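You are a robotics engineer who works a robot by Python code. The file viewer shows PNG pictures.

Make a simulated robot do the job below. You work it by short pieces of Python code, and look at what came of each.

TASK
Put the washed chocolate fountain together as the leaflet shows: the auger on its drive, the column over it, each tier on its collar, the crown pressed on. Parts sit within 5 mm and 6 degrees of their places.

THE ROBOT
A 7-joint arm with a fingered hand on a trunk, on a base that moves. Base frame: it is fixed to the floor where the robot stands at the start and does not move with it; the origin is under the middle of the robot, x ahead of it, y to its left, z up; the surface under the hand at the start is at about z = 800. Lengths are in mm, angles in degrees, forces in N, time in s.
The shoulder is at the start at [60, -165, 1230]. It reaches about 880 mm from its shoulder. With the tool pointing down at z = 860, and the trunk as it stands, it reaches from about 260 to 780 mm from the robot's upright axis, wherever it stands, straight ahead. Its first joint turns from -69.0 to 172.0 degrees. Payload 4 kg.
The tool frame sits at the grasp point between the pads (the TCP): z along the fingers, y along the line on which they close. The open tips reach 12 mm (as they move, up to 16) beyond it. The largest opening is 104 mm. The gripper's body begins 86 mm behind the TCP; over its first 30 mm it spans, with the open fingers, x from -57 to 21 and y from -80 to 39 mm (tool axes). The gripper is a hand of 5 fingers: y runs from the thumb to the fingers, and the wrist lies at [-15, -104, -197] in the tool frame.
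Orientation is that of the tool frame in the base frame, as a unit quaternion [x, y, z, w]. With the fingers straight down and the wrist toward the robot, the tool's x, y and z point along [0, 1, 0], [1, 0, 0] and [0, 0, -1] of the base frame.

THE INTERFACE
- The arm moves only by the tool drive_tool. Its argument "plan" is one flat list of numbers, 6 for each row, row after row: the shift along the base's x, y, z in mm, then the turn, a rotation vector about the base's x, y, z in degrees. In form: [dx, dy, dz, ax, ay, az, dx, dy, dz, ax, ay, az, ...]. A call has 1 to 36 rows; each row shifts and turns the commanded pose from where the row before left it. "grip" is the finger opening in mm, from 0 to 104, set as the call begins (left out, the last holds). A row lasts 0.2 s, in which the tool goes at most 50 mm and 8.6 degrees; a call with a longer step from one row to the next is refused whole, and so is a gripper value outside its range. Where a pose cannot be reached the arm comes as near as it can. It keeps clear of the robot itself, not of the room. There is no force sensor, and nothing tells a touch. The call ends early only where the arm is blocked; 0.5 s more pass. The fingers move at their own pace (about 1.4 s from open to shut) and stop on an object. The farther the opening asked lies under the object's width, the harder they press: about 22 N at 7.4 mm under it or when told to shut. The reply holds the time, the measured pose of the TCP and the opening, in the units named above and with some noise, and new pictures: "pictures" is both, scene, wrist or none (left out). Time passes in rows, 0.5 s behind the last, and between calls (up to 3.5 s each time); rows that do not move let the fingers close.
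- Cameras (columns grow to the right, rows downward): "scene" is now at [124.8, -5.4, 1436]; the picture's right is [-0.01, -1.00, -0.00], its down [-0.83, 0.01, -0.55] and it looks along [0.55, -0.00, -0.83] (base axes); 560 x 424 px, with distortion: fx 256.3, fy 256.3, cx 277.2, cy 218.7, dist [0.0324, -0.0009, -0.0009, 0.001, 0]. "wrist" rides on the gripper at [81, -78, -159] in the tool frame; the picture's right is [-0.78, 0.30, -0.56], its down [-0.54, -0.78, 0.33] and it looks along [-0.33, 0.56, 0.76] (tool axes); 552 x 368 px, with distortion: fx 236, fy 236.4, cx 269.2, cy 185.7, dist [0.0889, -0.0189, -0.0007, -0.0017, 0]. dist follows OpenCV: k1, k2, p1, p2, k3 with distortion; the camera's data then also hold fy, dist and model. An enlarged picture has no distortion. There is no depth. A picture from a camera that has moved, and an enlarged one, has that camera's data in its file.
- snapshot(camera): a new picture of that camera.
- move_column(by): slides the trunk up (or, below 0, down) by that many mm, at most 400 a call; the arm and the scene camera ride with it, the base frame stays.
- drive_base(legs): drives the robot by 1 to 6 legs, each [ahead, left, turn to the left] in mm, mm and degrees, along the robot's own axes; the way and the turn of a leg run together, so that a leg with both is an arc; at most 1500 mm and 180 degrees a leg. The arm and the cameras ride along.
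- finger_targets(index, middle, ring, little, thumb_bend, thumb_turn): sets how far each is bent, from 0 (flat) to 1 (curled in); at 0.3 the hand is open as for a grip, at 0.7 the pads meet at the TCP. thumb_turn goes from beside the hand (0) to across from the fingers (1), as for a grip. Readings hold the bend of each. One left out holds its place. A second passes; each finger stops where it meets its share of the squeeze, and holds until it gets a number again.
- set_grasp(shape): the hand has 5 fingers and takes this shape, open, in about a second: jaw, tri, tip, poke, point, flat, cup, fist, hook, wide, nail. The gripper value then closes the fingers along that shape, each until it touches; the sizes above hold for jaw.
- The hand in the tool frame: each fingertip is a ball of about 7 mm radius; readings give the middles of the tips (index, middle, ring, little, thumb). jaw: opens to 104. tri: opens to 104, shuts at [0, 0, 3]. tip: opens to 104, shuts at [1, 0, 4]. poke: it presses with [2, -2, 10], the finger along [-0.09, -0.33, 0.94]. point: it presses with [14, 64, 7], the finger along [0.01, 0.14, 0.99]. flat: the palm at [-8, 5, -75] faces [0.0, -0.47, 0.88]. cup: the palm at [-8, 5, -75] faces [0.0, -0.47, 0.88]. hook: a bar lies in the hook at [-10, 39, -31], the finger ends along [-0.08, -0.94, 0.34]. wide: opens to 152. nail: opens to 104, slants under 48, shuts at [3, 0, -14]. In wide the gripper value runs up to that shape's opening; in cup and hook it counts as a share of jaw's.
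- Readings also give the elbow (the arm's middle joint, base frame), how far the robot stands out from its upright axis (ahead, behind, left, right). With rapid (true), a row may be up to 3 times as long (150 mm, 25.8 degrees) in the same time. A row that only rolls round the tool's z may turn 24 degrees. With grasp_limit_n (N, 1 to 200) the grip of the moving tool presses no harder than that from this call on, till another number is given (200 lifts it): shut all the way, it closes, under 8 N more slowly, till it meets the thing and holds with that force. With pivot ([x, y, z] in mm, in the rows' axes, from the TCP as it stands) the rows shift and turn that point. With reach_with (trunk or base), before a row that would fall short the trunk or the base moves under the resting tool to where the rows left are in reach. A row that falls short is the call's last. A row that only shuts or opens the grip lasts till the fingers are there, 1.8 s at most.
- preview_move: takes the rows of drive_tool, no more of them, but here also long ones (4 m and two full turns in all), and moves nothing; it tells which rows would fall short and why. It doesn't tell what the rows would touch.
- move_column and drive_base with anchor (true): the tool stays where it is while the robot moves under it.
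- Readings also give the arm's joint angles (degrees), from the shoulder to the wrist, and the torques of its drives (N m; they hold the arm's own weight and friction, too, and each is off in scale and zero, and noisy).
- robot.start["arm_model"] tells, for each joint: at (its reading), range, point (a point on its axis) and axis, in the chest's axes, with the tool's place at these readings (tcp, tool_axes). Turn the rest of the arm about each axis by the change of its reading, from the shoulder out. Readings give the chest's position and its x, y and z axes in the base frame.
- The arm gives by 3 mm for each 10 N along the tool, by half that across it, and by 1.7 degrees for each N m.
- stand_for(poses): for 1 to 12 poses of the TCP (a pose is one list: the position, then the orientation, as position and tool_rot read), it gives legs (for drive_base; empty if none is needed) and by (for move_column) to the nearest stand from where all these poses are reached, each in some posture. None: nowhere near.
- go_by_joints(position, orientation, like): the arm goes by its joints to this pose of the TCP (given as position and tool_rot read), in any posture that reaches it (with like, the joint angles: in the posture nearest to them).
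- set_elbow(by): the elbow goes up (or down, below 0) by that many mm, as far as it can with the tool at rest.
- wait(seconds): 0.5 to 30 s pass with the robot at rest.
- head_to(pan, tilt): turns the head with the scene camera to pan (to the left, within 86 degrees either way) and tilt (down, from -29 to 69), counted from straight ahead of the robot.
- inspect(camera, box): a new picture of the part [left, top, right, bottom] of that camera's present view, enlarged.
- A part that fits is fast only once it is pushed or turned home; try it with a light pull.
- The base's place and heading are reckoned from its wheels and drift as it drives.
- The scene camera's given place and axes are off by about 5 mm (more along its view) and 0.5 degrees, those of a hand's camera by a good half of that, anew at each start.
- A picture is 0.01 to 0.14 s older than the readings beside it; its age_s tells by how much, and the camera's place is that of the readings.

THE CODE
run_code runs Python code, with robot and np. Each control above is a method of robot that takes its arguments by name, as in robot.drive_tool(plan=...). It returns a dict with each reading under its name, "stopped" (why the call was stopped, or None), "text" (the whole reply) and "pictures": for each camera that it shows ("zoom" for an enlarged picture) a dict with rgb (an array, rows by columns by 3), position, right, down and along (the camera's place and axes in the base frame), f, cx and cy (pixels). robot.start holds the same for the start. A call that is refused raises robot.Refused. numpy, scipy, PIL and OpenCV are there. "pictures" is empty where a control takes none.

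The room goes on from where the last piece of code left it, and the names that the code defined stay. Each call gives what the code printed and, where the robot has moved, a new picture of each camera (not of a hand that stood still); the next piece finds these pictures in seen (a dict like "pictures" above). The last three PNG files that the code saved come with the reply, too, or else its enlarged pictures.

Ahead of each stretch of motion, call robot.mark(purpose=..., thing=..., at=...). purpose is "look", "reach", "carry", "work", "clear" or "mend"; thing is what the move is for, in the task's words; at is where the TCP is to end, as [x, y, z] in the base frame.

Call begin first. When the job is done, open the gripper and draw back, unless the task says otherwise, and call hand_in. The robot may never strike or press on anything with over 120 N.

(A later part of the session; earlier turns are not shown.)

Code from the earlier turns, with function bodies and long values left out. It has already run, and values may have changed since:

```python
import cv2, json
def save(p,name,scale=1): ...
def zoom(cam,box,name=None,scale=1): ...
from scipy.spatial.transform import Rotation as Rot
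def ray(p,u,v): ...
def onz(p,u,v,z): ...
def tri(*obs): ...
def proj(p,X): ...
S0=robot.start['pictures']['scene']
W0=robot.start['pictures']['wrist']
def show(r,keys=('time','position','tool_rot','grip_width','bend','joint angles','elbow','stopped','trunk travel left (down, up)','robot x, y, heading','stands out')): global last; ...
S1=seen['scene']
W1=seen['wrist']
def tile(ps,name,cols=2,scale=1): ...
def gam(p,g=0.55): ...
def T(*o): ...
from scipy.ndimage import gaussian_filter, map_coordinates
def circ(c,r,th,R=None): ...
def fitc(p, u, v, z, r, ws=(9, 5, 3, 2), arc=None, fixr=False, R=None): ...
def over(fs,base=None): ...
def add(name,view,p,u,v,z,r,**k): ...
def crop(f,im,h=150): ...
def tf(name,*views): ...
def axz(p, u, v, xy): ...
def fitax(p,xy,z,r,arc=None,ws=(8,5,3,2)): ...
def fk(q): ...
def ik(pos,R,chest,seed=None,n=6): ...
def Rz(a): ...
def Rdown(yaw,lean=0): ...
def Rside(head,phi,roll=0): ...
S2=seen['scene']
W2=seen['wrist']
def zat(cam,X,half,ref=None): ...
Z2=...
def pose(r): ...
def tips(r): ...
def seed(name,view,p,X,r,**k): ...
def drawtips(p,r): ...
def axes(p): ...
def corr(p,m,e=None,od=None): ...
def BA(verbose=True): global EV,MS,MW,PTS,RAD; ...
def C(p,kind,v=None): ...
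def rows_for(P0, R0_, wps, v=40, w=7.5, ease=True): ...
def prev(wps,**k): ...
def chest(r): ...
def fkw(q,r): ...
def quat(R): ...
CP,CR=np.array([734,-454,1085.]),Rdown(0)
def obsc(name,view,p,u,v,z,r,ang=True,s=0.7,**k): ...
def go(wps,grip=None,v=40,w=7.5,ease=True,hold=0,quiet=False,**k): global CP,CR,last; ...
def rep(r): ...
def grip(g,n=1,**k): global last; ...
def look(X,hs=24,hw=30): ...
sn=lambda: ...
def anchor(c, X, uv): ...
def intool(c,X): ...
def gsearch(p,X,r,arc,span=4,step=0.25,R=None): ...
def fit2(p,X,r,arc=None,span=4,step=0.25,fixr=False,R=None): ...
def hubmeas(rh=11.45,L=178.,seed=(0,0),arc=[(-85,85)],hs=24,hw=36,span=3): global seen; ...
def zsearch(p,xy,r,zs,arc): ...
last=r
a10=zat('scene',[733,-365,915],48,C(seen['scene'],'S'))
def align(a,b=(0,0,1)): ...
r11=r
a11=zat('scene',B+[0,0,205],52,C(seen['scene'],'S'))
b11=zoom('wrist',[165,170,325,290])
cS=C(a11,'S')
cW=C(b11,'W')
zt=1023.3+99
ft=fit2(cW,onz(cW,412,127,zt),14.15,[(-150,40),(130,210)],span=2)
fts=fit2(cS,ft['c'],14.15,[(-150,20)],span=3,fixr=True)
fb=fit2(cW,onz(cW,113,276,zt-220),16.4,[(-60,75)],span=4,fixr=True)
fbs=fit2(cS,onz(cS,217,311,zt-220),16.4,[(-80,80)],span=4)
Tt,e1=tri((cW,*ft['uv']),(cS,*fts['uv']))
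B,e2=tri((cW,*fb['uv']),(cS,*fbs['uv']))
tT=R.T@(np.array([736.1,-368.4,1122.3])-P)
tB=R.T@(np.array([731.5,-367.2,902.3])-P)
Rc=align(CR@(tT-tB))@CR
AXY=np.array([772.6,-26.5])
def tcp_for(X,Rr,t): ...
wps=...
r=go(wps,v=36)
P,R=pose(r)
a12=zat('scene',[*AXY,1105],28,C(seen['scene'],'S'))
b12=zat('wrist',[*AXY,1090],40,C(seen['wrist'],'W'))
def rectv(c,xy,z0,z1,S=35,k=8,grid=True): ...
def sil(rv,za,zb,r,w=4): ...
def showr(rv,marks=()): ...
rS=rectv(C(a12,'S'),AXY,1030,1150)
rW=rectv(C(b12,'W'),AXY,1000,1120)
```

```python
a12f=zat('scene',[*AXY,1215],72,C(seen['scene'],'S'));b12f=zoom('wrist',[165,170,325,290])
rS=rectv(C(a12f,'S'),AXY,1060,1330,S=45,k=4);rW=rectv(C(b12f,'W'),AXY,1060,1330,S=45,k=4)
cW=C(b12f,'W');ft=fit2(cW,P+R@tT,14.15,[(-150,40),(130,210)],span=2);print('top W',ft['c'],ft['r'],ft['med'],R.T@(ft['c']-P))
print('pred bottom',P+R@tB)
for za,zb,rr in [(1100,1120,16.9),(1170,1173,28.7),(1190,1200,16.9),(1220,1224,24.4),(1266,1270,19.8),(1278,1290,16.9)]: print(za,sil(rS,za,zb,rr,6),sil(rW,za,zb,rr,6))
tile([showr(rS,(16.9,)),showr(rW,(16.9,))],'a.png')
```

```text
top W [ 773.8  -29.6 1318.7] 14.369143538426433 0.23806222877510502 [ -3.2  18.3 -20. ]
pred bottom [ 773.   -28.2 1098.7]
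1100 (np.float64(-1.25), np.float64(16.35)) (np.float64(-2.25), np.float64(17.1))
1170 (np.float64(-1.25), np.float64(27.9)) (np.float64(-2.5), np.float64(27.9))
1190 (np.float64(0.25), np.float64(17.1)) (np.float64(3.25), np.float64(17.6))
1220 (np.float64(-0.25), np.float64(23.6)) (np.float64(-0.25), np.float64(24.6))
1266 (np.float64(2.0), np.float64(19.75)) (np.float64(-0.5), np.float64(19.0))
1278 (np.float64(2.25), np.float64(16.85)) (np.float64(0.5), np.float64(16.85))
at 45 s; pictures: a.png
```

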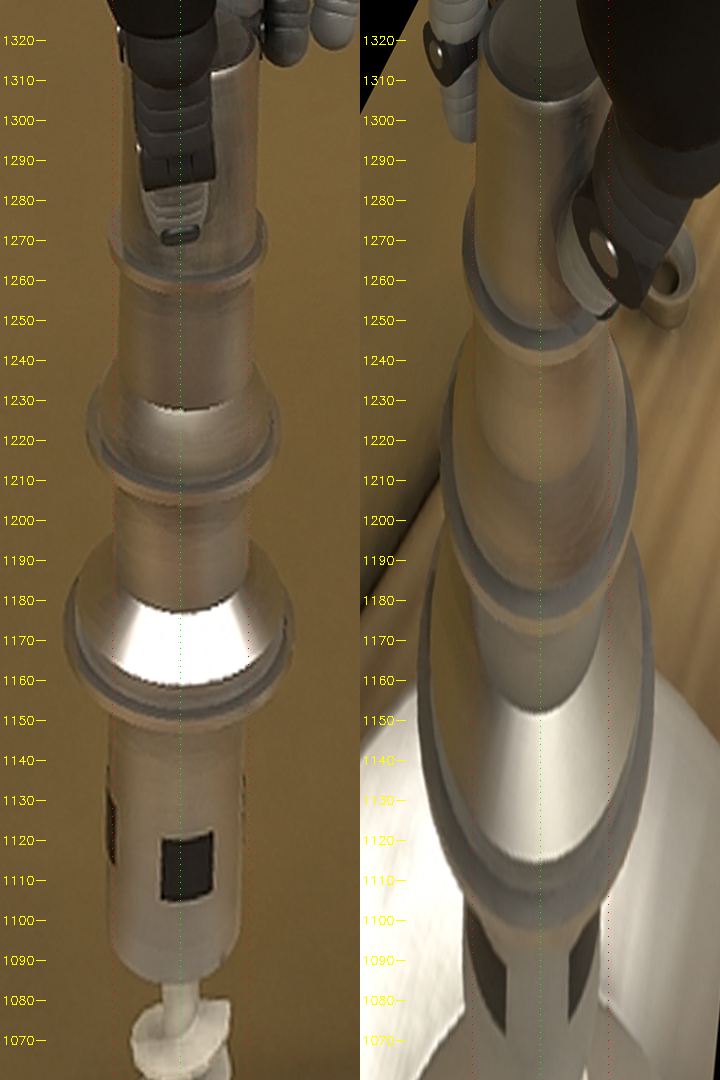

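```python
def about(Q,X,shift=(0,0,0)):
    X=np.array(X,float);return (X+Q@(CP-X)+np.array(shift,float),Q@CR)
r=go([about(align([0.0006,-0.0215,1]),[773,-26,1100],[-0.3,-2.0,-11])],v=4,w=1)
def colmeas(zb):
    global seen
    seen=sn()
    a=zat('scene',[*AXY,zb+5],28,C(seen['scene'],'S'));b=zat('wrist',[*AXY,zb-10],40,C(seen['wrist'],'W'))
    rS=rectv(C(a,'S'),AXY,zb-65,zb+55);rW=rectv(C(b,'W'),AXY,zb-100,zb+20)
    tile([showr(rS,(12.5,16.9)),showr(rW,(12.5,16.9))],'a.png');return rS,rW
rS,rW=colmeas(1088)
print('col S',sil(rS,1092,1108,17.1),'aug S',sil(rS,1025,1070,12.4))
print('col W',sil(rW,1078,1088,17.0),'aug W',sil(rW,990,1035,12.3))
```

```text
t 46.6 pos [ 756.7  -20.9 1288.8] dev [0.2 0.3 0.1] rotdev [0.3 0.3 0. ] grip 25.8 stopped None
   q [72.7, 26.9, -52.6, 100.2, 37.3, -103.1, 56.5] tau [20.6, 1.14, 7.17, 2.61, -1.01, 0.81, 0.06] elbow [497.9, -257.3, 1316.6]
col S (np.float64(1.25), np.float64(16.92)) aug S (np.float64(0.38), np.float64(12.35))
col W (np.float64(1.0), np.float64(16.95)) aug W (np.float64(0.12), np.float64(12.12))
at 47 s; pictures: scene, wrist, a.png
```

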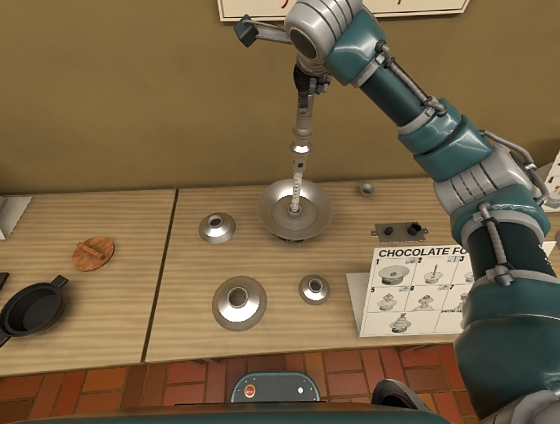

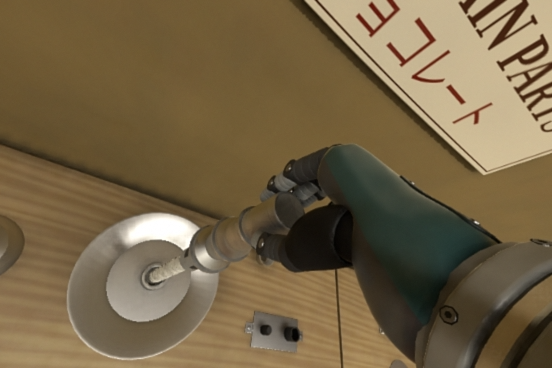

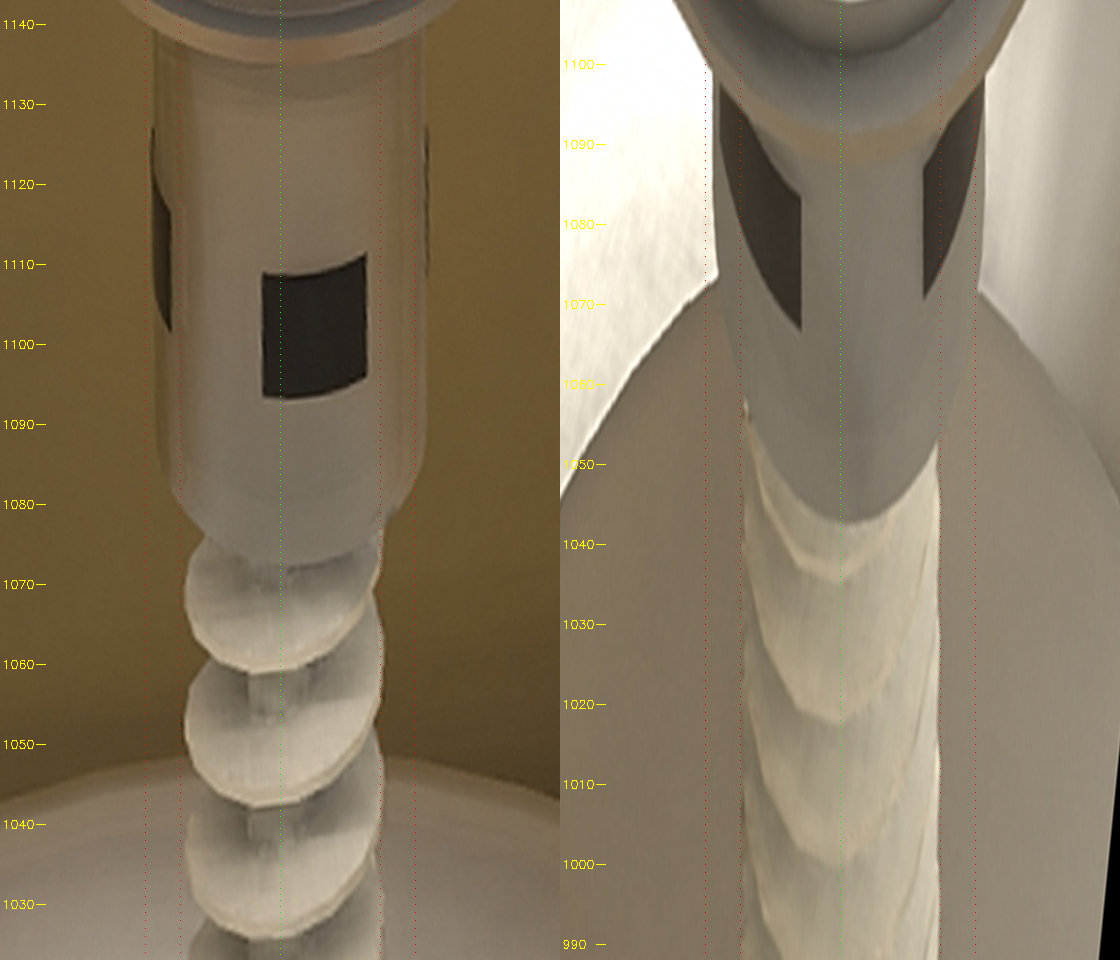

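```python
r=go([(CP+[0.5,0.8,-4],CR),(CP+[0.5,0.8,-24],CR)],v=4)
rS,rW=colmeas(1064)
print('col S',sil(rS,1068,1084,17.1),'aug S',sil(rS,1001,1046,12.4))
print('col W',sil(rW,1054,1064,17.0),'aug W',sil(rW,966,1011,12.3))
```

```text
t 48.6 pos [ 759.   -21.3 1264.6] dev [ 2.  -0.9 -0.1] rotdev [0.3 0.3 0. ] grip 25.8 stopped None
   q [70.9, 27.8, -54.5, 100.6, 36.3, -100.5, 57.8] tau [20.55, 1.1, 7.5, 3.1, -1.08, 0.81, 0.06] elbow [489.3, -261.6, 1309.9]
col S (np.float64(1.62), np.float64(16.3)) aug S (np.float64(0.25), np.float64(12.1))
col W (np.float64(-3.88), np.float64(17.7)) aug W (np.float64(-0.5), np.float64(12.12))
at 49 s; pictures: scene, wrist, a.png
```

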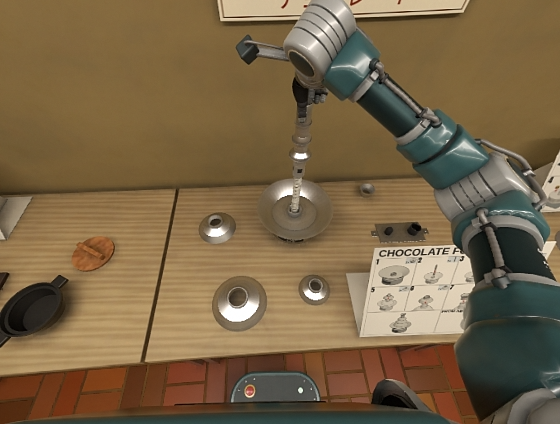

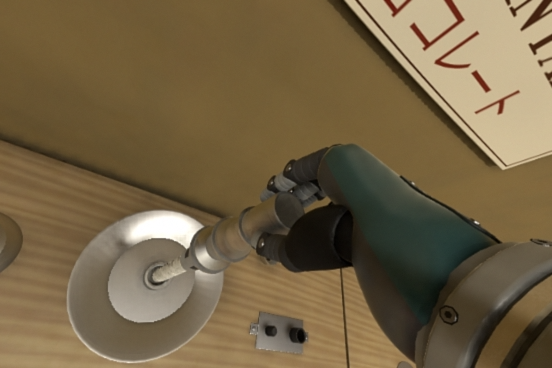

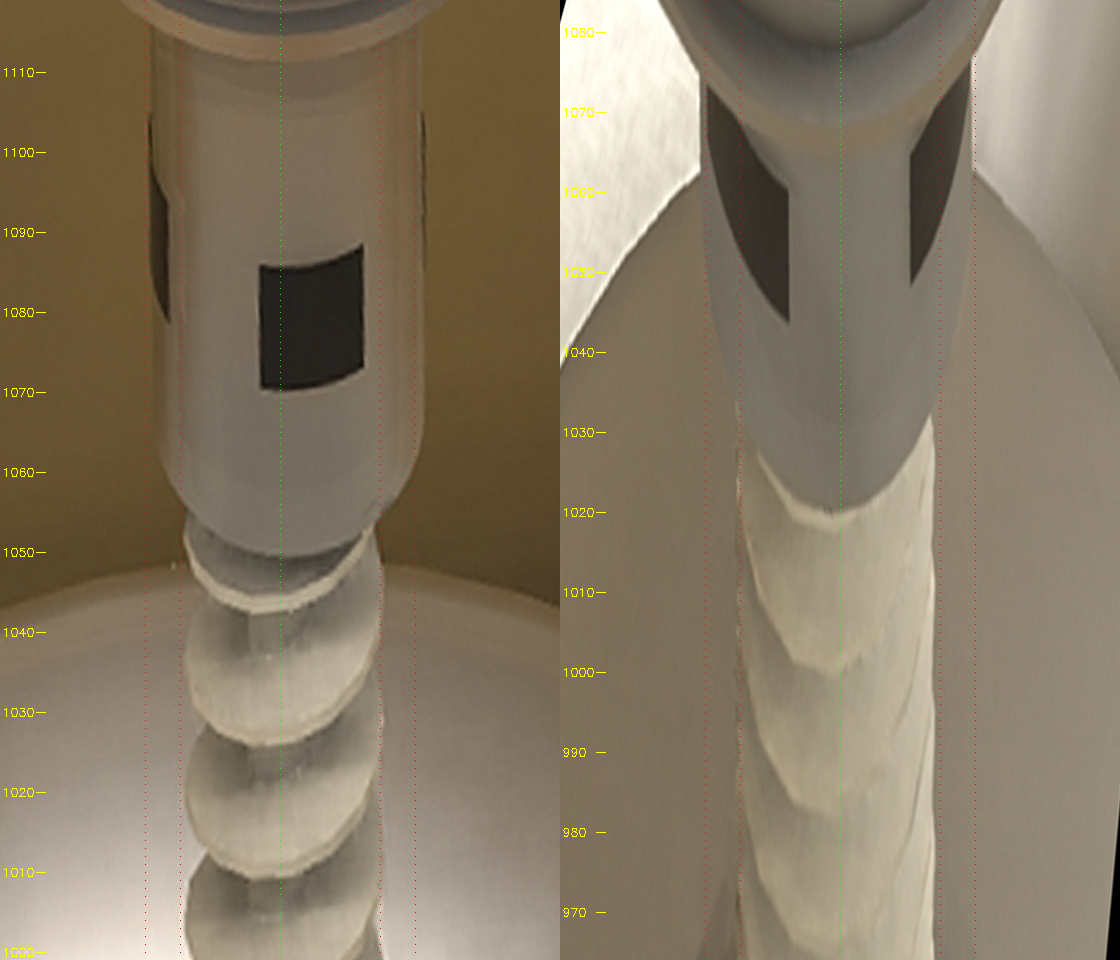

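```python
r=go([(CP+[-0.8,0.8,-15],CR),(CP+[-0.8,0.8,-161],CR)],v=14);print(r['fingertips'])
seen=sn();P,R=pose(last)
a=zat('scene',[*AXY,915],26,C(seen['scene'],'S'));b=zat('wrist',[*AXY,900],40,C(seen['wrist'],'W'))
rS=rectv(C(a,'S'),AXY,850,960);rW=rectv(C(b,'W'),AXY,820,930)
tile([showr(rS,(16.9,23.95)),showr(rW,(16.9,23.95))],'a.png')
print('col S',sil(rS,915,935,17.1),'ring S',sil(rS,884,897,23.95))
print('col W',sil(rW,898,908,17.0),'ring W',sil(rW,880,895,23.95))
b2=zoom('wrist',[165,170,325,290]);cW=C(b2,'W');ft=fit2(cW,P+R@tT,14.15,[(-150,40),(130,210)],span=2.5);print('top W',ft['c'],ft['r'],ft['med'],R.T@(ft['c']-P))
```

```text
t 51.8 pos [ 756.5  -19.7 1103.2] dev [ 0.3 -0.1 -0.5] rotdev [ 0.3  0.3 -0.2] grip 25.8 stopped None
   q [55.1, 29.7, -61.3, 98.5, 23.5, -84.8, 63.0] tau [19.33, 1.23, 7.59, 4.41, -1.12, 0.66, 0.08] elbow [452.4, -270.6, 1235.7]
[[9.6, 32.5, 5.9], [-12.8, 31.1, 6.5], [-27.2, 47.2, -1.6], [-39.1, 30.8, -16.4], [3.1, -7.3, 3.9]]
col S (np.float64(-1.12), np.float64(17.05)) ring S (np.float64(0.5), np.float64(24.02))
col W (np.float64(-1.75), np.float64(16.7)) ring W (np.float64(-1.5), np.float64(24.28))
top W [ 774.   -21.8 1124.5] 14.818905073298064 0.6222138268002373 [  0.1  19.1 -19.9]
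at 52 s; pictures: scene, wrist, a.png
```

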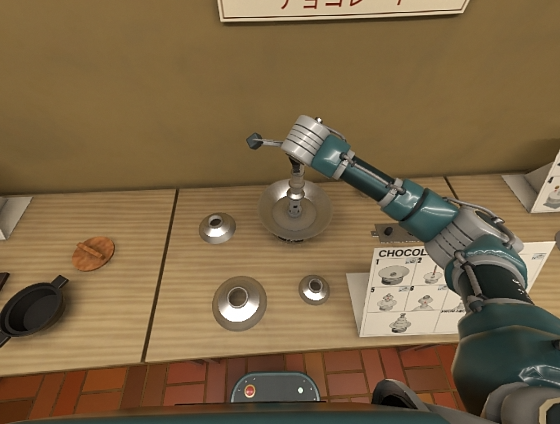

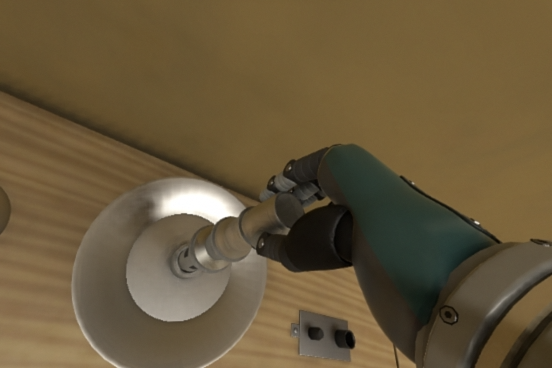

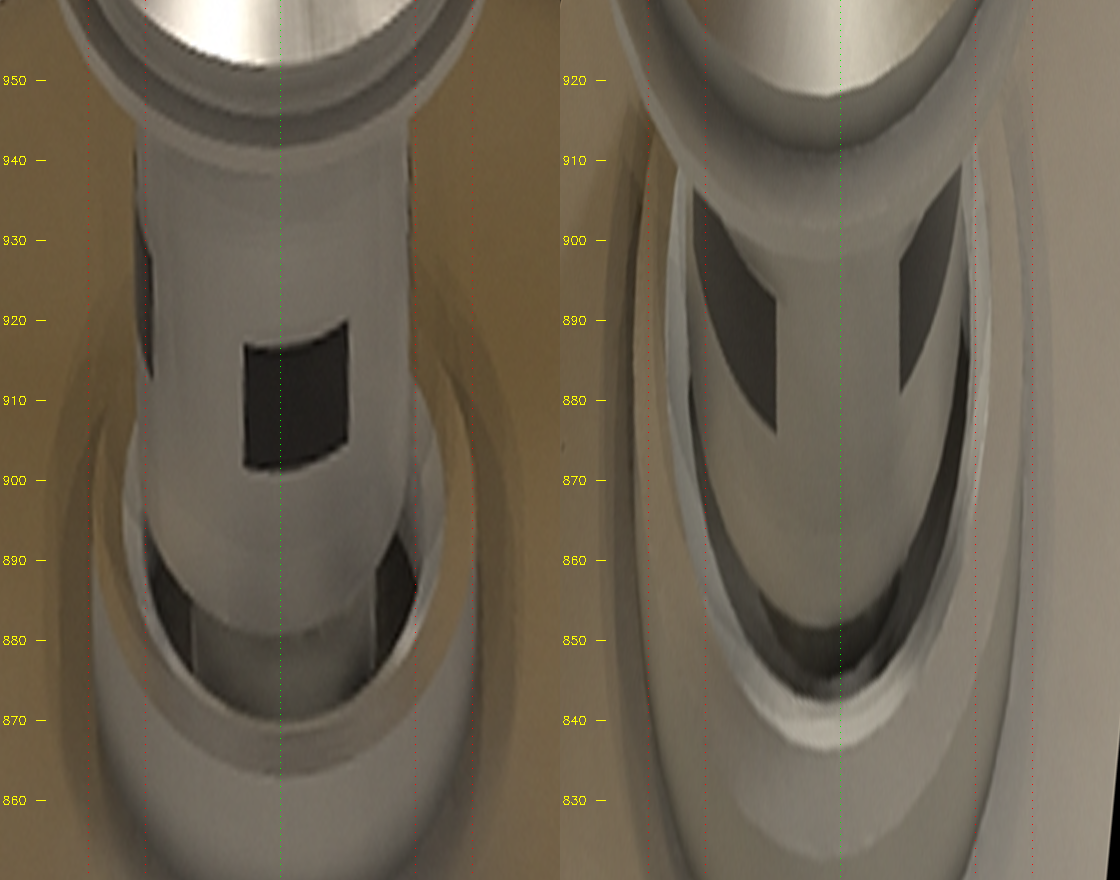

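```python
r=go([(CP+[1.2,-1.6,-3],CR),(CP+[1.2,-1.6,-20],CR)],v=3.5);print(r['fingertips'])
def footview():
    global seen
    seen=sn()
    a=zat('scene',[*AXY,915],26,C(seen['scene'],'S'));b=zat('wrist',[*AXY,900],40,C(seen['wrist'],'W'))
    rS=rectv(C(a,'S'),AXY,850,960);rW=rectv(C(b,'W'),AXY,820,930)
    tile([showr(rS,(16.9,23.95)),showr(rW,(16.9,23.95))],'a.png');return rS,rW
rS,rW=footview()
```

```text
t 53.7 pos [ 758.   -20.5 1084.2] dev [0.6 0.7 0.5] rotdev [0.3 0.3 0. ] grip 25.8 stopped None
   q [54.4, 30.0, -63.1, 97.3, 22.7, -82.4, 64.2] tau [18.93, 1.14, 7.49, 4.08, -1.09, 0.69, 0.0] elbow [450.2, -272.3, 1231.5]
[[9.6, 32.5, 5.9], [-12.8, 31.1, 6.5], [-27.2, 47.2, -1.6], [-39.1, 30.8, -16.4], [3.1, -7.3, 3.9]]
at 54 s; pictures: scene, wrist, a.png
```

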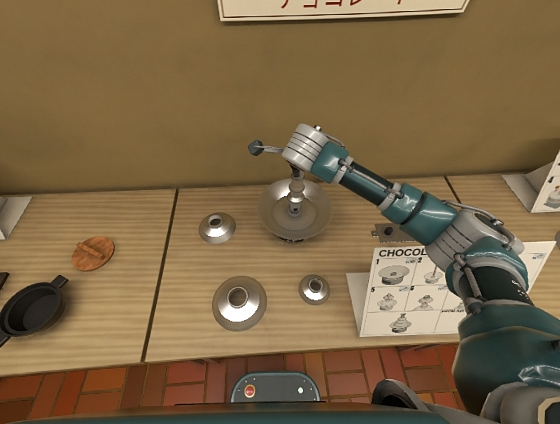

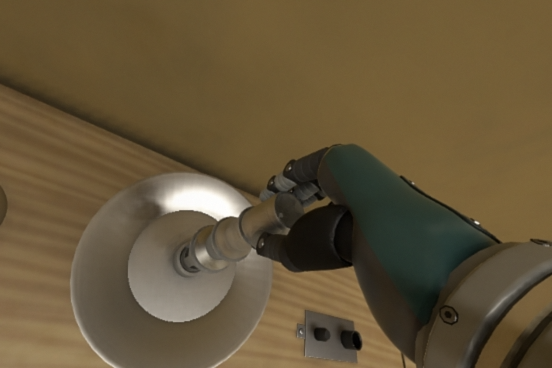

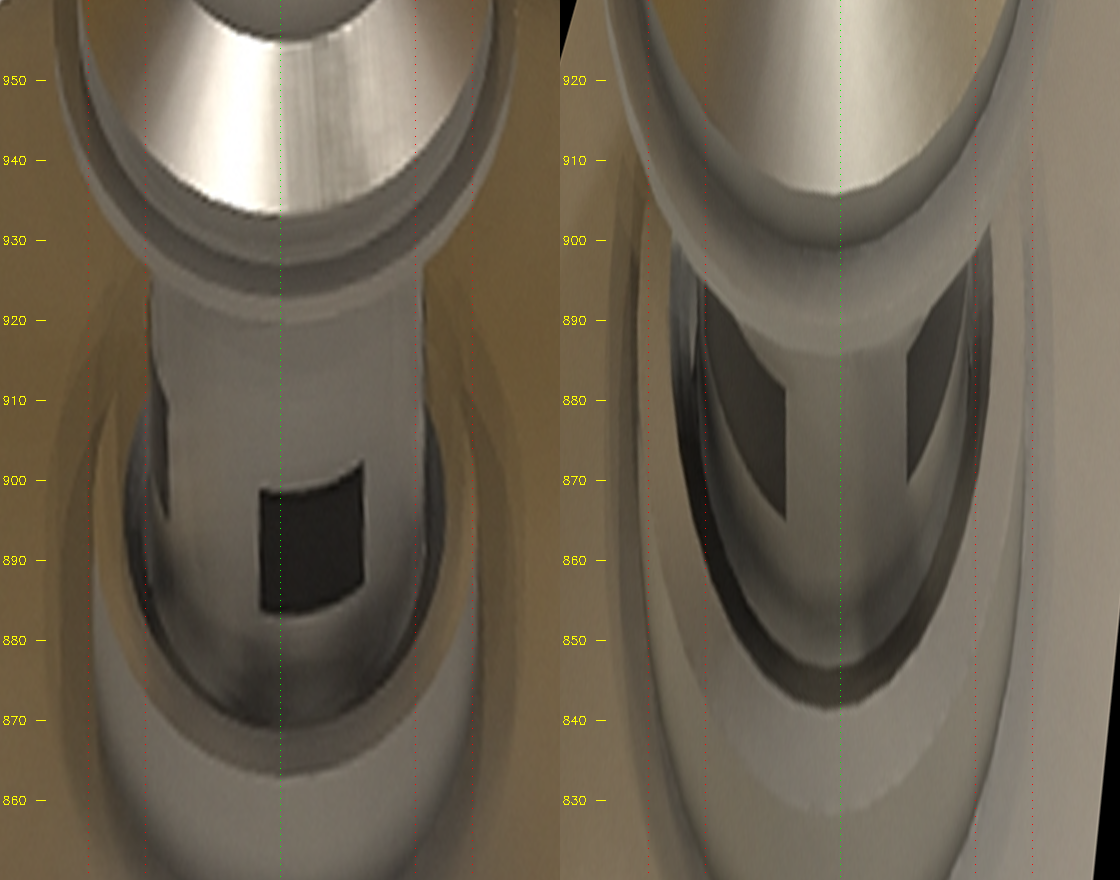

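```python
robot.mark(purpose='work',thing='column',at=[758,-21,1077])
r=go([(CP+[-0.3,0,-9.5],CR)],v=2.5);print(r['fingertips'])
rS,rW=footview()
P,R=pose(last);b2=zoom('wrist',[165,170,325,290]);cW=C(b2,'W');ft=fit2(cW,P+R@tT,14.15,[(-150,40),(130,210)],span=2.5);print('top W',ft['c'],ft['r'],ft['med'],R.T@(ft['c']-P))
tile([over([ft]),b11],'b.png')
```

```text
t 55.2 pos [ 757.4  -21.5 1076.9] dev [ 0.3 -0.3  2.7] rotdev [ 0.2 -0.1 -0.1] grip 25.7 stopped None
   q [53.6, 30.0, -63.3, 96.9, 21.8, -81.5, 64.5] tau [15.67, 1.78, 5.62, 3.63, -0.45, 0.28, 0.06] elbow [445.6, -273.7, 1226.3]
[[9.6, 32.5, 5.9], [-12.8, 31.6, 6.8], [-27.2, 47.2, -1.6], [-39.1, 30.8, -16.4], [1.3, -7.8, 3.0]]
top W [ 773.2  -26.7 1098.3] 14.275903505059087 0.11523574032705472 [ -3.2  18.  -20. ]
at 55 s; pictures: scene, wrist, a.png, b.png
```

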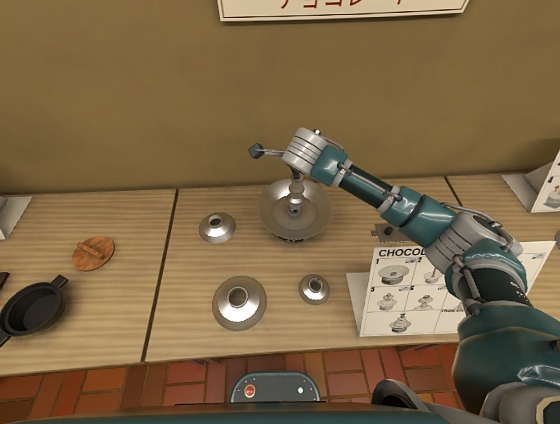

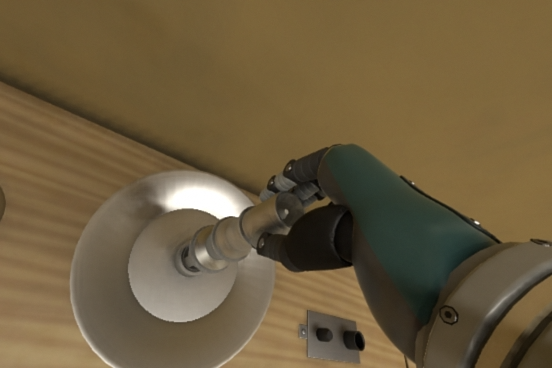

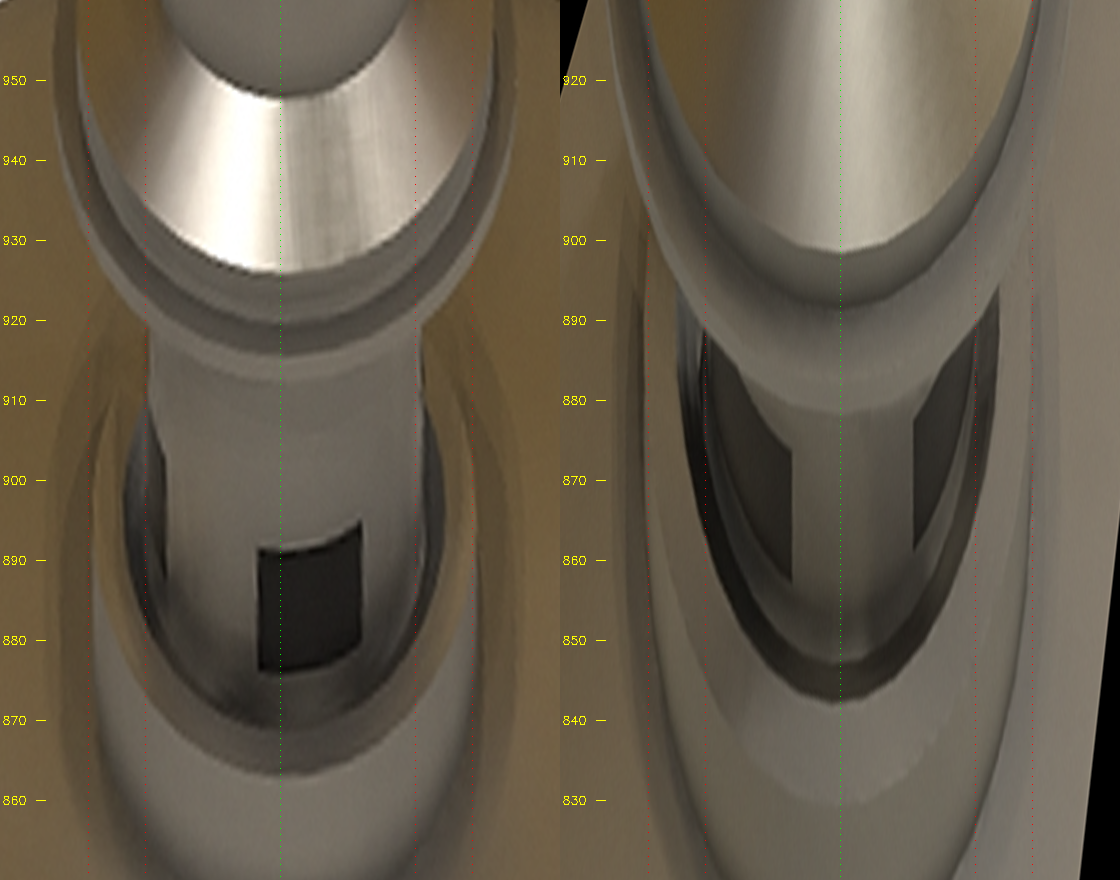

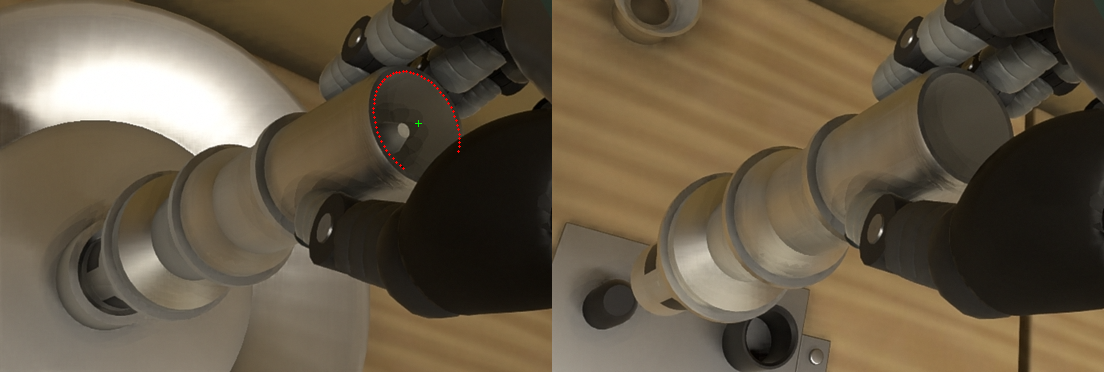

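```python
robot.mark(purpose='clear',thing='column',at=[757,-21,1135])
r=go([(CP+[0,0,1.8],CR)],v=4)
r=robot.set_grasp(shape='wide');last=r;rep(r);print(r['fingertips'],r['bend'])
seen=sn()
TZ=800.
TI={}
for nm,xy,specs in [('small',(525.6,-81.7),[(0,50.2,[(-130,130)]),(17,38.5,[(-100,100)]),(27,21,[(-60,60)]),(42,20.9,None)]),
   ('mid',(766.2,254.9),[(0,68,[(-130,130)]),(20,51,[(-100,100)]),(31.6,25.4,[(-60,60)]),(47,25.3,None)]),
   ('big',(492.8,154.3),[(0,85.3,[(-130,130)]),(23.7,63.3,[(-100,100)]),(36.7,29.9,[(-60,60)]),(52,29.8,None)])]:
    c=C(Z2[nm],'S','S2');f=fit2(c,[*xy,TZ],specs[0][1],specs[0][2],span=5,step=.5);xy=f['c'][:2];print(nm,f['c'],f['r'],f['med'])
    for h,rr,arc in specs[1:]: print('   ',rr,zsearch(c,xy,rr,np.arange(TZ+h-6,TZ+h+6,.2),arc or [(-180,-120),(120,180)])[:3])
    TI[nm]=xy
```

```text
t 55.6 pos [ 756.5  -21.4 1077.2] dev [-0.6 -0.2  1.2] rotdev [ 0.2  0.  -0.1] grip 25.7 stopped None
   q [53.7, 29.8, -63.3, 96.8, 21.9, -81.6, 64.4] tau [17.36, 0.95, 6.24, 3.62, -0.45, 0.33, -0.03] elbow [447.8, -272.1, 1227.1]
t 56.5 pos [ 756.8  -22.2 1075.7] dev [-0.3 -1.  -0.3] rotdev [0.2 0.1 0. ] grip 146.7 stopped None
   q [53.7, 29.8, -63.3, 96.7, 21.9, -81.5, 64.4] tau [17.59, 2.08, 6.2, 3.96, -0.76, 0.45, 0.01] elbow [447.8, -272.1, 1227.1]
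[[5.8, 80.4, -12.8], [-11.1, 79.5, -11.7], [-26.9, 80.8, -15.3], [-43.4, 72.9, -32.6], [-1.2, -81.6, -12.9]] [0.16, 0.18, 0.15, 0.08, 0.0, 1.0]
small [525.3 -81.7 800. ] 49.881457482958034 0.13372103460089468
    38.5 [(817.6, 0.151), (811.6, 0.006), (813.0, 0.005)]
    21 [(827.4, 0.267), (831.8, 0.03), (821.6, 0.0)]
    20.9 [(841.2, 0.186), (844.6, 0.012), (846.6, 0.01)]
mid [761.1 253.5 800. ] 67.87812142602542 0.0973600086909658
    51 [(820.6, 0.086), (814.8, 0.001), (814.4, 0.001)]
    25.4 [(831.6, 0.235), (834.6, 0.034), (828.2, 0.003)]
    25.3 [(842.6, 0.096), (846.6, 0.082), (849.2, 0.006)]
big [489.2 153.1 800. ] 84.81756472656198 0.11272465240565599
    63.3 [(826.5, 0.201)]
    29.9 [(837.5, 0.335)]
    29.8 [(851.4, 0.228), (856.6, 0.014)]
at 57 s; pictures: scene, wrist
```

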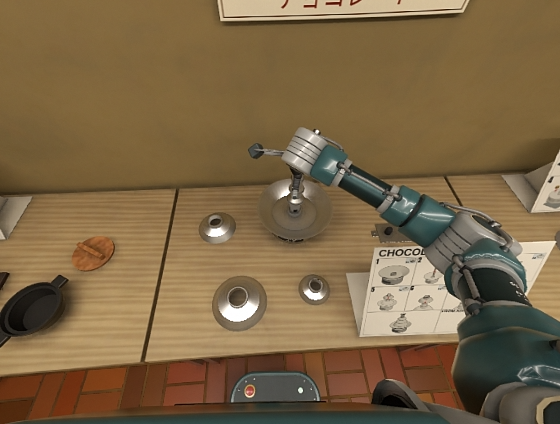

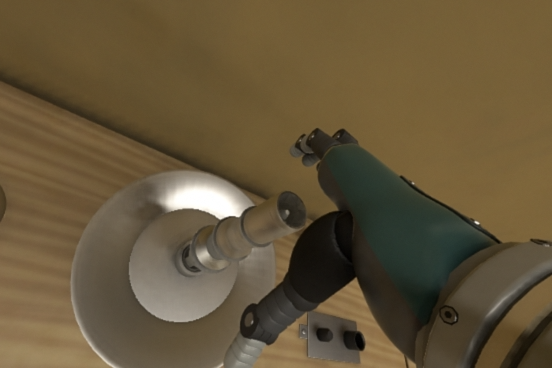

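```python
ch=chest(last)[0]
def ikp(P,R,seed,cz=None):
    c=ch.copy()
    if cz:c[2]=cz
    q,e,pts=ik(np.array(P,float),R,c,seed=seed,n=1);return '%.0f'%e,np.round(q).astype(int).tolist(),np.round(pts[3]).tolist()
for hd in (45,60,75,90,105):
    print('head',hd)
    for nm,P,sd in [('big',[489,153,846],[0,10,-50,90,-30,-40,110]),('mid',[761,253,840],[30,0,-50,40,-30,-40,110]),('small',[525,-82,836],[-20,10,-30,100,-30,-30,110]),('fH',[773,-27,1160],[50,25,-60,110,20,-80,120]),('fL',[773,-27,963],[30,20,-50,100,0,-60,110])]:
        print('  ',nm,ikp(P,Rside(hd,45),sd), ikp(P,Rside(hd,45),sd,1300) if nm=='mid' else '')
```

```text
head 45
   big ('0', [-14, 5, -52, 89, -65, -54, 140], [130.0, -129.0, 1067.0]) 
   mid ('7', [41, -23, -90, 15, -22, -41, 167], [402.0, 35.0, 1172.0]) ('0', [35, -11, -64, 54, -28, -59, 138], [399.0, -34.0, 1036.0])
   small ('0', [-28, 10, -9, 99, -33, -18, 102], [58.0, -170.0, 1096.0]) 
   fH ('0', [35, 29, -39, 110, 7, -77, 105], [388.0, -272.0, 1163.0]) 
   fL ('0', [16, 17, -30, 88, -12, -47, 101], [307.0, -204.0, 1089.0]) 
head 60
   big ('0', [-16, 9, -47, 93, -56, -38, 125], [121.0, -154.0, 1071.0]) 
   mid ('0', [35, -17, -56, 24, -49, -25, 147], [394.0, -2.0, 1145.0]) ('0', [35, -5, -61, 60, -20, -46, 122], [400.0, -72.0, 1028.0])
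   small ('0', [-25, 22, -14, 97, -2, -12, 77], [83.0, -241.0, 1106.0]) 
   fH ('0', [36, 35, -36, 107, 24, -64, 90], [379.0, -301.0, 1178.0]) 
   fL ('0', [19, 24, -32, 86, 10, -37, 83], [318.0, -243.0, 1108.0]) 
head 75
   big ('0', [-14, 13, -44, 95, -34, -25, 101], [135.0, -182.0, 1073.0]) 
   mid ('0', [35, -14, -46, 25, -32, -9, 114], [400.0, -19.0, 1142.0]) ('0', [38, 0, -63, 60, -3, -33, 104], [415.0, -101.0, 1037.0])
   small ('0', [-16, 39, -29, 94, 24, -5, 62], [142.0, -321.0, 1135.0]) 
   fH ('0', [42, 42, -43, 102, 45, -50, 75], [385.0, -336.0, 1218.0]) 
   fL ('0', [27, 31, -42, 80, 41, -28, 58], [347.0, -281.0, 1142.0]) 
head 90
   big ('0', [-5, 21, -50, 94, -6, -20, 77], [185.0, -226.0, 1078.0]) 
   mid ('4', [44, -17, -40, 7, 118, -13, -47], [433.0, -4.0, 1179.0]) ('0', [45, 4, -71, 54, 31, -20, 75], [445.0, -118.0, 1064.0])
   small ('0', [6, 52, -59, 88, 19, 6, 78], [233.0, -375.0, 1183.0]) 
   fH ('0', [47, 44, -46, 92, 71, -46, 47], [397.0, -340.0, 1237.0]) 
   fL ('0', [32, 31, -42, 70, 78, -32, 16], [371.0, -279.0, 1155.0]) 
head 105
   big ('0', [7, 27, -60, 91, 32, -16, 47], [249.0, -257.0, 1095.0]) 
   mid ('25', [47, -14, -59, 7, 127, -25, -45], [445.0, -16.0, 1186.0]) ('0', [48, 0, -66, 42, 87, -24, 10], [458.0, -99.0, 1078.0])
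   small ('0', [20, 53, -73, 81, -13, 18, 110], [281.0, -377.0, 1198.0]) 
   fH ('0', [53, 41, -48, 80, 93, -52, 19], [420.0, -328.0, 1250.0]) 
   fL ('0', [45, 31, -58, 56, 113, -39, -15], [419.0, -279.0, 1197.0])
at 57 s; pictures: none, as the robot has not moved
```

```python
print('TL',tri((C(S0,'S'),361,151),(C(S1,'S'),342.5,201),(C(S2,'S'),373.5,247),(C(W0,'W'),221.5,125),(C(W1,'W'),178,183.5),(C(W2,'W'),153,291),(C(a10,'S'),137,401)))
print('TR',tri((C(S1,'S'),503,194.5),(C(S2,'S'),556,241)))
print('BL',onz(C(S2,'S'),360,336,801),'foot',onz(C(S2,'S'),346,273,801))
G=np.array([3.2,0,4.1])
def side(X,head,phi=45,roll=2):
    Rr=Rside(head,phi,roll);return (np.array(X,float)-Rr@G,Rr)
Rr=Rside(0,45,2);print('index',Rr@np.array([6.5,36,5.5]),'thumb',Rr@np.array([0,-36,2.7]))
from scipy.spatial.transform import Slerp
def mixR(A,B,a): return Rot.from_rotvec(a*Rot.from_matrix(B@A.T).as_rotvec()).as_matrix()@A
Pg,Rg=side([489.2,153.1,846],60)
print(np.degrees(Rot.from_matrix(Rg@CR.T).magnitude()))
wps=[(CP+[0,0,55],CR),(np.array([690,30,1135.]),mixR(CR,Rg,.2)),(np.array([540,125,1010.]),mixR(CR,Rg,.75)),(Pg+[0,0,60],Rg),(Pg,Rg)]
prev(wps)
```

```text
TL (array([ 535. , -190.1, 1067.7]), [0.7, 2.1, 0.6, 0.7, 1.2, 1.2, 0.7])
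TR (array([ 542.9, -600.2, 1075.5]), [0.0, 0.0])
BL [ 386.9 -201.5  801. ] foot [ 577.  -193.2  801. ]
index [  8.5 -36.   -0.5] thumb [ 1.9 36.  -0.7]
50.70715868280772
16 every row is in reach
fingertips at the last pose, as now bent (base frame): [[556.0, 102.0, 859.0], [550.0, 91.0, 847.0], [544.0, 79.0, 837.0], [525.0, 58.0, 839.0], [410.0, 181.0, 861.0]]
at 57 s; pictures: scene, wrist
```

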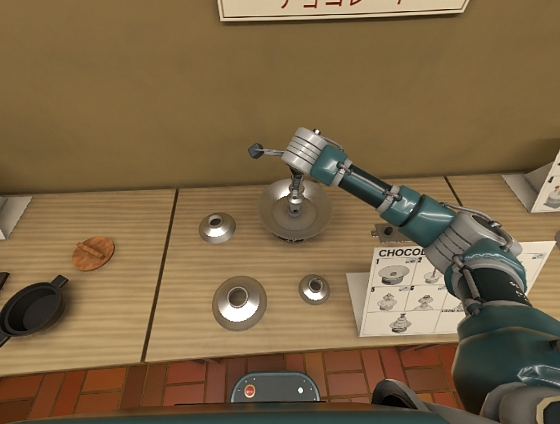

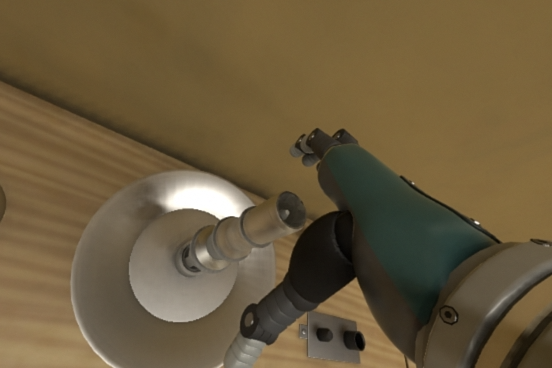

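```python
robot.mark(purpose='reach',thing='large tier',at=[float(x) for x in Pg])
wps=[(CP+[0,0,52],CR),(np.array([660,55,1130.]),mixR(CR,Rg,.2)),(np.array([520,135,990.]),mixR(CR,Rg,.85)),(Pg+[0,0,55],Rg)]
r=go(wps,v=42,grasp_limit_n=200)
r=robot.finger_targets(index=0.43,thumb_bend=0.42);last=r;rep(r);print(r['fingertips'],r['bend']);r13=r
```

```text
t 61.2 pos [488.  147.9 902.8] dev [ 1.4 -0.7  1.2] rotdev [-0.1  0.1  0.1] grip 152.0 stopped None
   q [9.7, 24.3, -78.8, 106.1, -39.0, -65.5, 139.5] tau [5.91, -0.68, 2.23, 6.4, -0.77, 0.28, -0.11] elbow [254.3, -237.0, 1084.0]
t 62.5 pos [488.3 148.  902.8] dev [ 1.7 -0.6  1.2] rotdev [-0.1 -0.1 -0.1] grip 97.0 stopped None
   q [9.7, 24.3, -78.8, 106.1, -39.0, -65.5, 139.4] tau [5.5, -0.28, 2.07, 7.06, -0.85, 0.22, -0.07] elbow [254.3, -237.0, 1084.0]
[[6.7, 57.2, 0.0], [-11.0, 82.8, -13.5], [-26.8, 83.6, -16.8], [-45.8, 77.1, -38.2], [-15.9, -52.9, -0.7]] [0.34, 0.16, 0.13, 0.0, 0.33, 1.0]
at 62 s; pictures: scene, wrist
```

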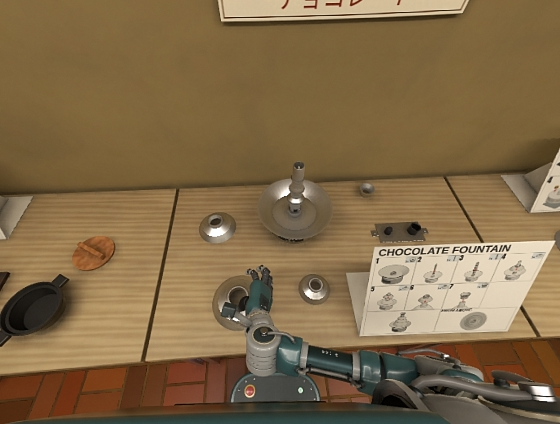

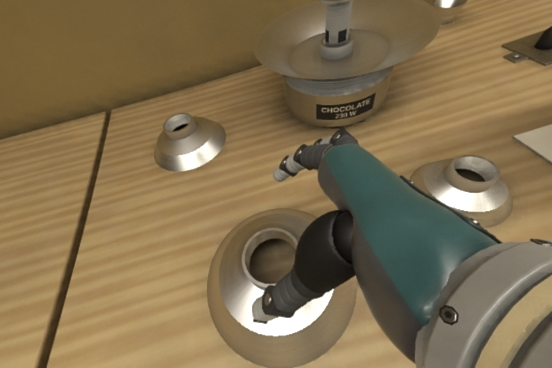

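```python
r=robot.finger_targets(index=0.43,thumb_bend=0.42,thumb_turn=0.99);last=r;rep(r);print(r['fingertips'],r['bend']);r13=r
seen=sn();P,R=pose(r)
X=[489.2,153.1,851.4]
b13=zat('wrist',X,80,C(seen['wrist'],'W'));a13=zat('scene',[489.2,153.1,860],44,C(seen['scene'],'S'))
cW=C(b13,'W');f=fit2(cW,X,29.85,[(-180,-100),(60,180)],span=5,step=.5);print(f['c'],f['r'],f['med'])
tile([drawtips(C(a13,'S'),r),over([f],drawtips(cW,r))],'a.png',2,1.5)
```

```text
t 63.8 pos [488.3 147.9 902.8] dev [ 1.7 -0.7  1.2] rotdev [-0.1 -0.1 -0.1] grip 84.7 stopped None
   q [9.7, 24.3, -78.8, 106.1, -39.0, -65.5, 139.4] tau [5.7, -0.51, 1.97, 6.74, -0.87, 0.14, -0.1] elbow [254.3, -237.0, 1084.0]
[[5.9, 42.7, 4.0], [-11.0, 82.8, -13.5], [-26.8, 83.6, -16.8], [-45.8, 77.1, -38.2], [-3.8, -56.2, 1.1]] [0.43, 0.16, 0.13, 0.0, 0.33, 1.0]
[490.5 152.1 851.4] 29.628563482525728 0.04266081602593591
(np.float64(320.4), np.float64(94.1), np.float64(15.6)) (np.float64(413.4), np.float64(46.7), np.float64(15.3)) (np.float64(440.2), np.float64(66.8), np.float64(15.2)) (np.float64(486.7), np.float64(106.3), np.float64(15.5)) (np.float64(208.3), np.float64(302.3), np.float64(16.7)) 
(np.float64(284.9), np.float64(-42.0), np.float64(26.4)) (np.float64(406.3), np.float64(-141.5), np.float64(24.7)) (np.float64(454.5), np.float64(-117.0), np.float64(24.4)) (np.float64(557.0), np.float64(-91.5), np.float64(25.8)) (np.float64(189.4), np.float64(367.7), np.float64(35.1))
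at 64 s; pictures: scene, wrist, a.png
```

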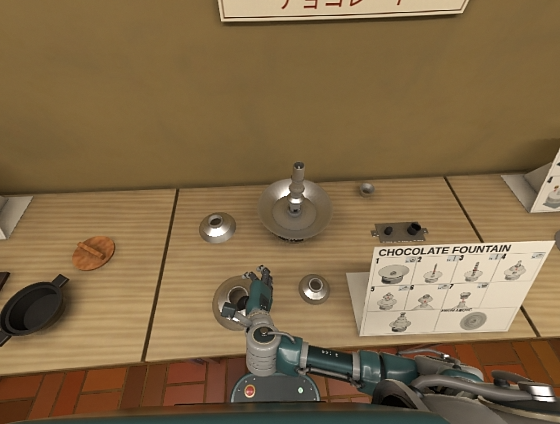

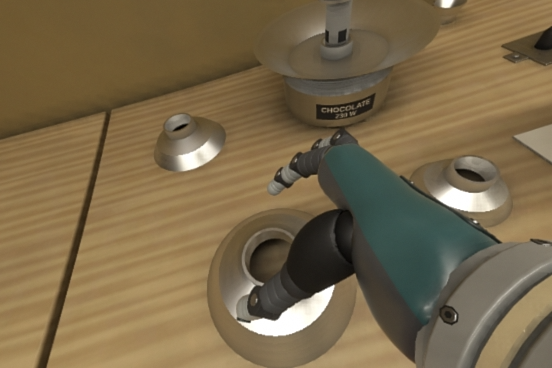

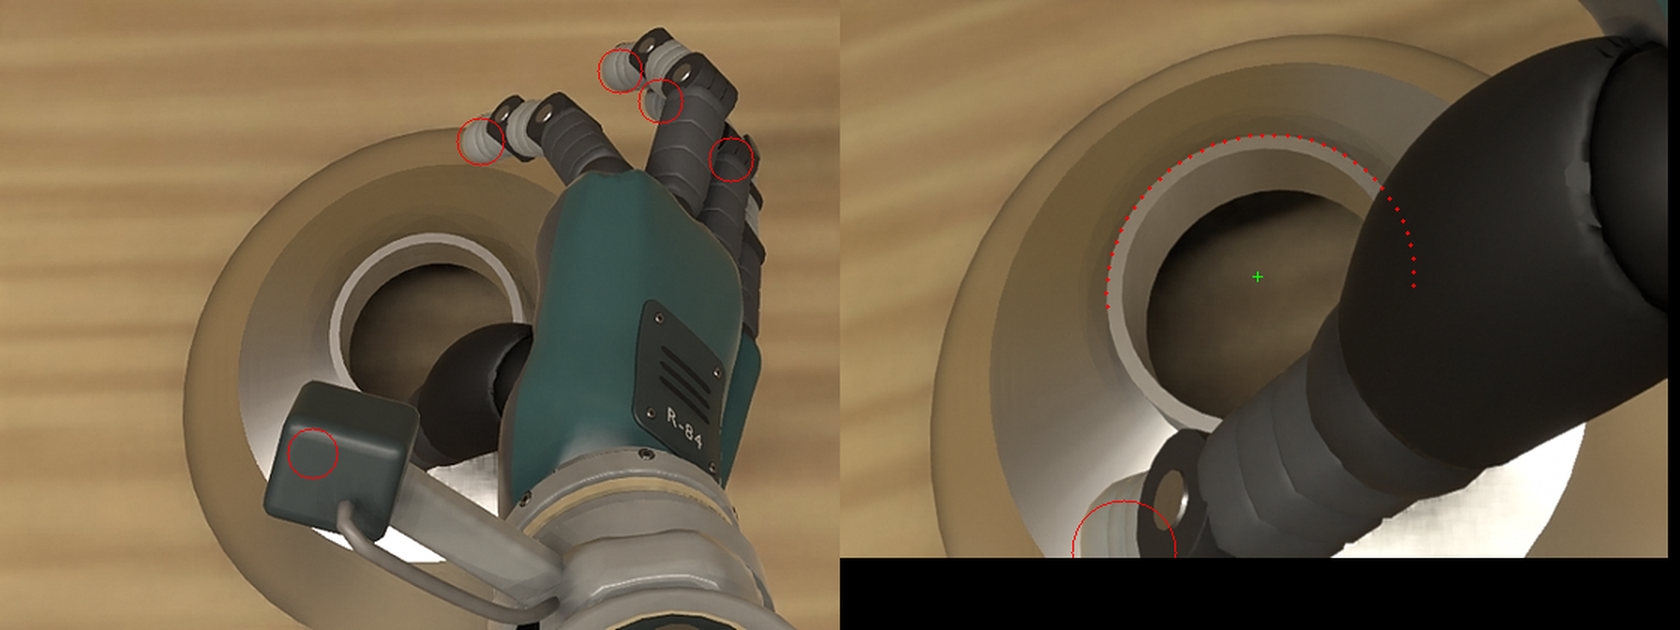

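```python
G=np.array([2.5,2.5,3.7])
Pg,Rg=side([490,152.5,846.3],60,roll=2.5)
r=go([(Pg-[1.0,-0.4,0.5],Rg)],v=14);print(r['fingertips'],r['bend']);r14=r
seen=sn();P,R=pose(r);print('tips world',tips(r)[[0,4]])
b14=zat('wrist',[490,152.5,846],90,C(seen['wrist'],'W'));a14=zat('scene',[489.2,153.1,850],36,C(seen['scene'],'S'))
cW=C(b14,'W');f=fit2(cW,[490,152.5,851.4],29.85,[(-180,-130),(40,180)],span=4,step=.5);print(f['c'],f['r'],f['med'],R.T@(f['c']-[0,0,5]-P))
tile([drawtips(C(a14,'S'),r),over([f],drawtips(cW,r))],'a.png',2,1.5)
```

```text
t 65.4 pos [484.8 148.  846.6] dev [ 0.1 -2.3 -0.2] rotdev [-0.1  0.2  0.2] grip 84.4 stopped None
   q [8.5, 21.8, -79.2, 94.9, -43.4, -59.0, 146.5] tau [6.03, -1.31, 1.96, 6.55, -0.76, 0.08, -0.08] elbow [250.0, -225.9, 1083.2]
[[5.9, 42.7, 4.0], [-11.0, 82.8, -13.5], [-26.8, 83.6, -16.8], [-45.8, 77.1, -38.2], [0.4, -57.0, 1.5]] [0.43, 0.16, 0.13, 0.0, 0.09, 1.0]
tips world [[525.3 132.8 846. ]
 [436.  177.5 848.4]]
[491.5 151.6 851.4] 29.883125161228065 0.45822445630575137 [4.6 4.  4.5]
(np.float64(336.4), np.float64(121.9), np.float64(17.9)) (np.float64(443.1), np.float64(66.2), np.float64(17.6)) (np.float64(473.8), np.float64(89.2), np.float64(17.5)) (np.float64(527.6), np.float64(135.1), np.float64(17.8)) (np.float64(199.7), np.float64(359.8), np.float64(19.2)) 
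(np.float64(313.3), np.float64(66.8), np.float64(23.4)) (np.float64(420.1), np.float64(-21.7), np.float64(21.9)) (np.float64(462.9), np.float64(-0.0), np.float64(21.6)) (np.float64(554.5), np.float64(22.1), np.float64(23.0)) (np.float64(215.7), np.float64(426.9), np.float64(31.5))
at 65 s; pictures: scene, wrist, a.png
```

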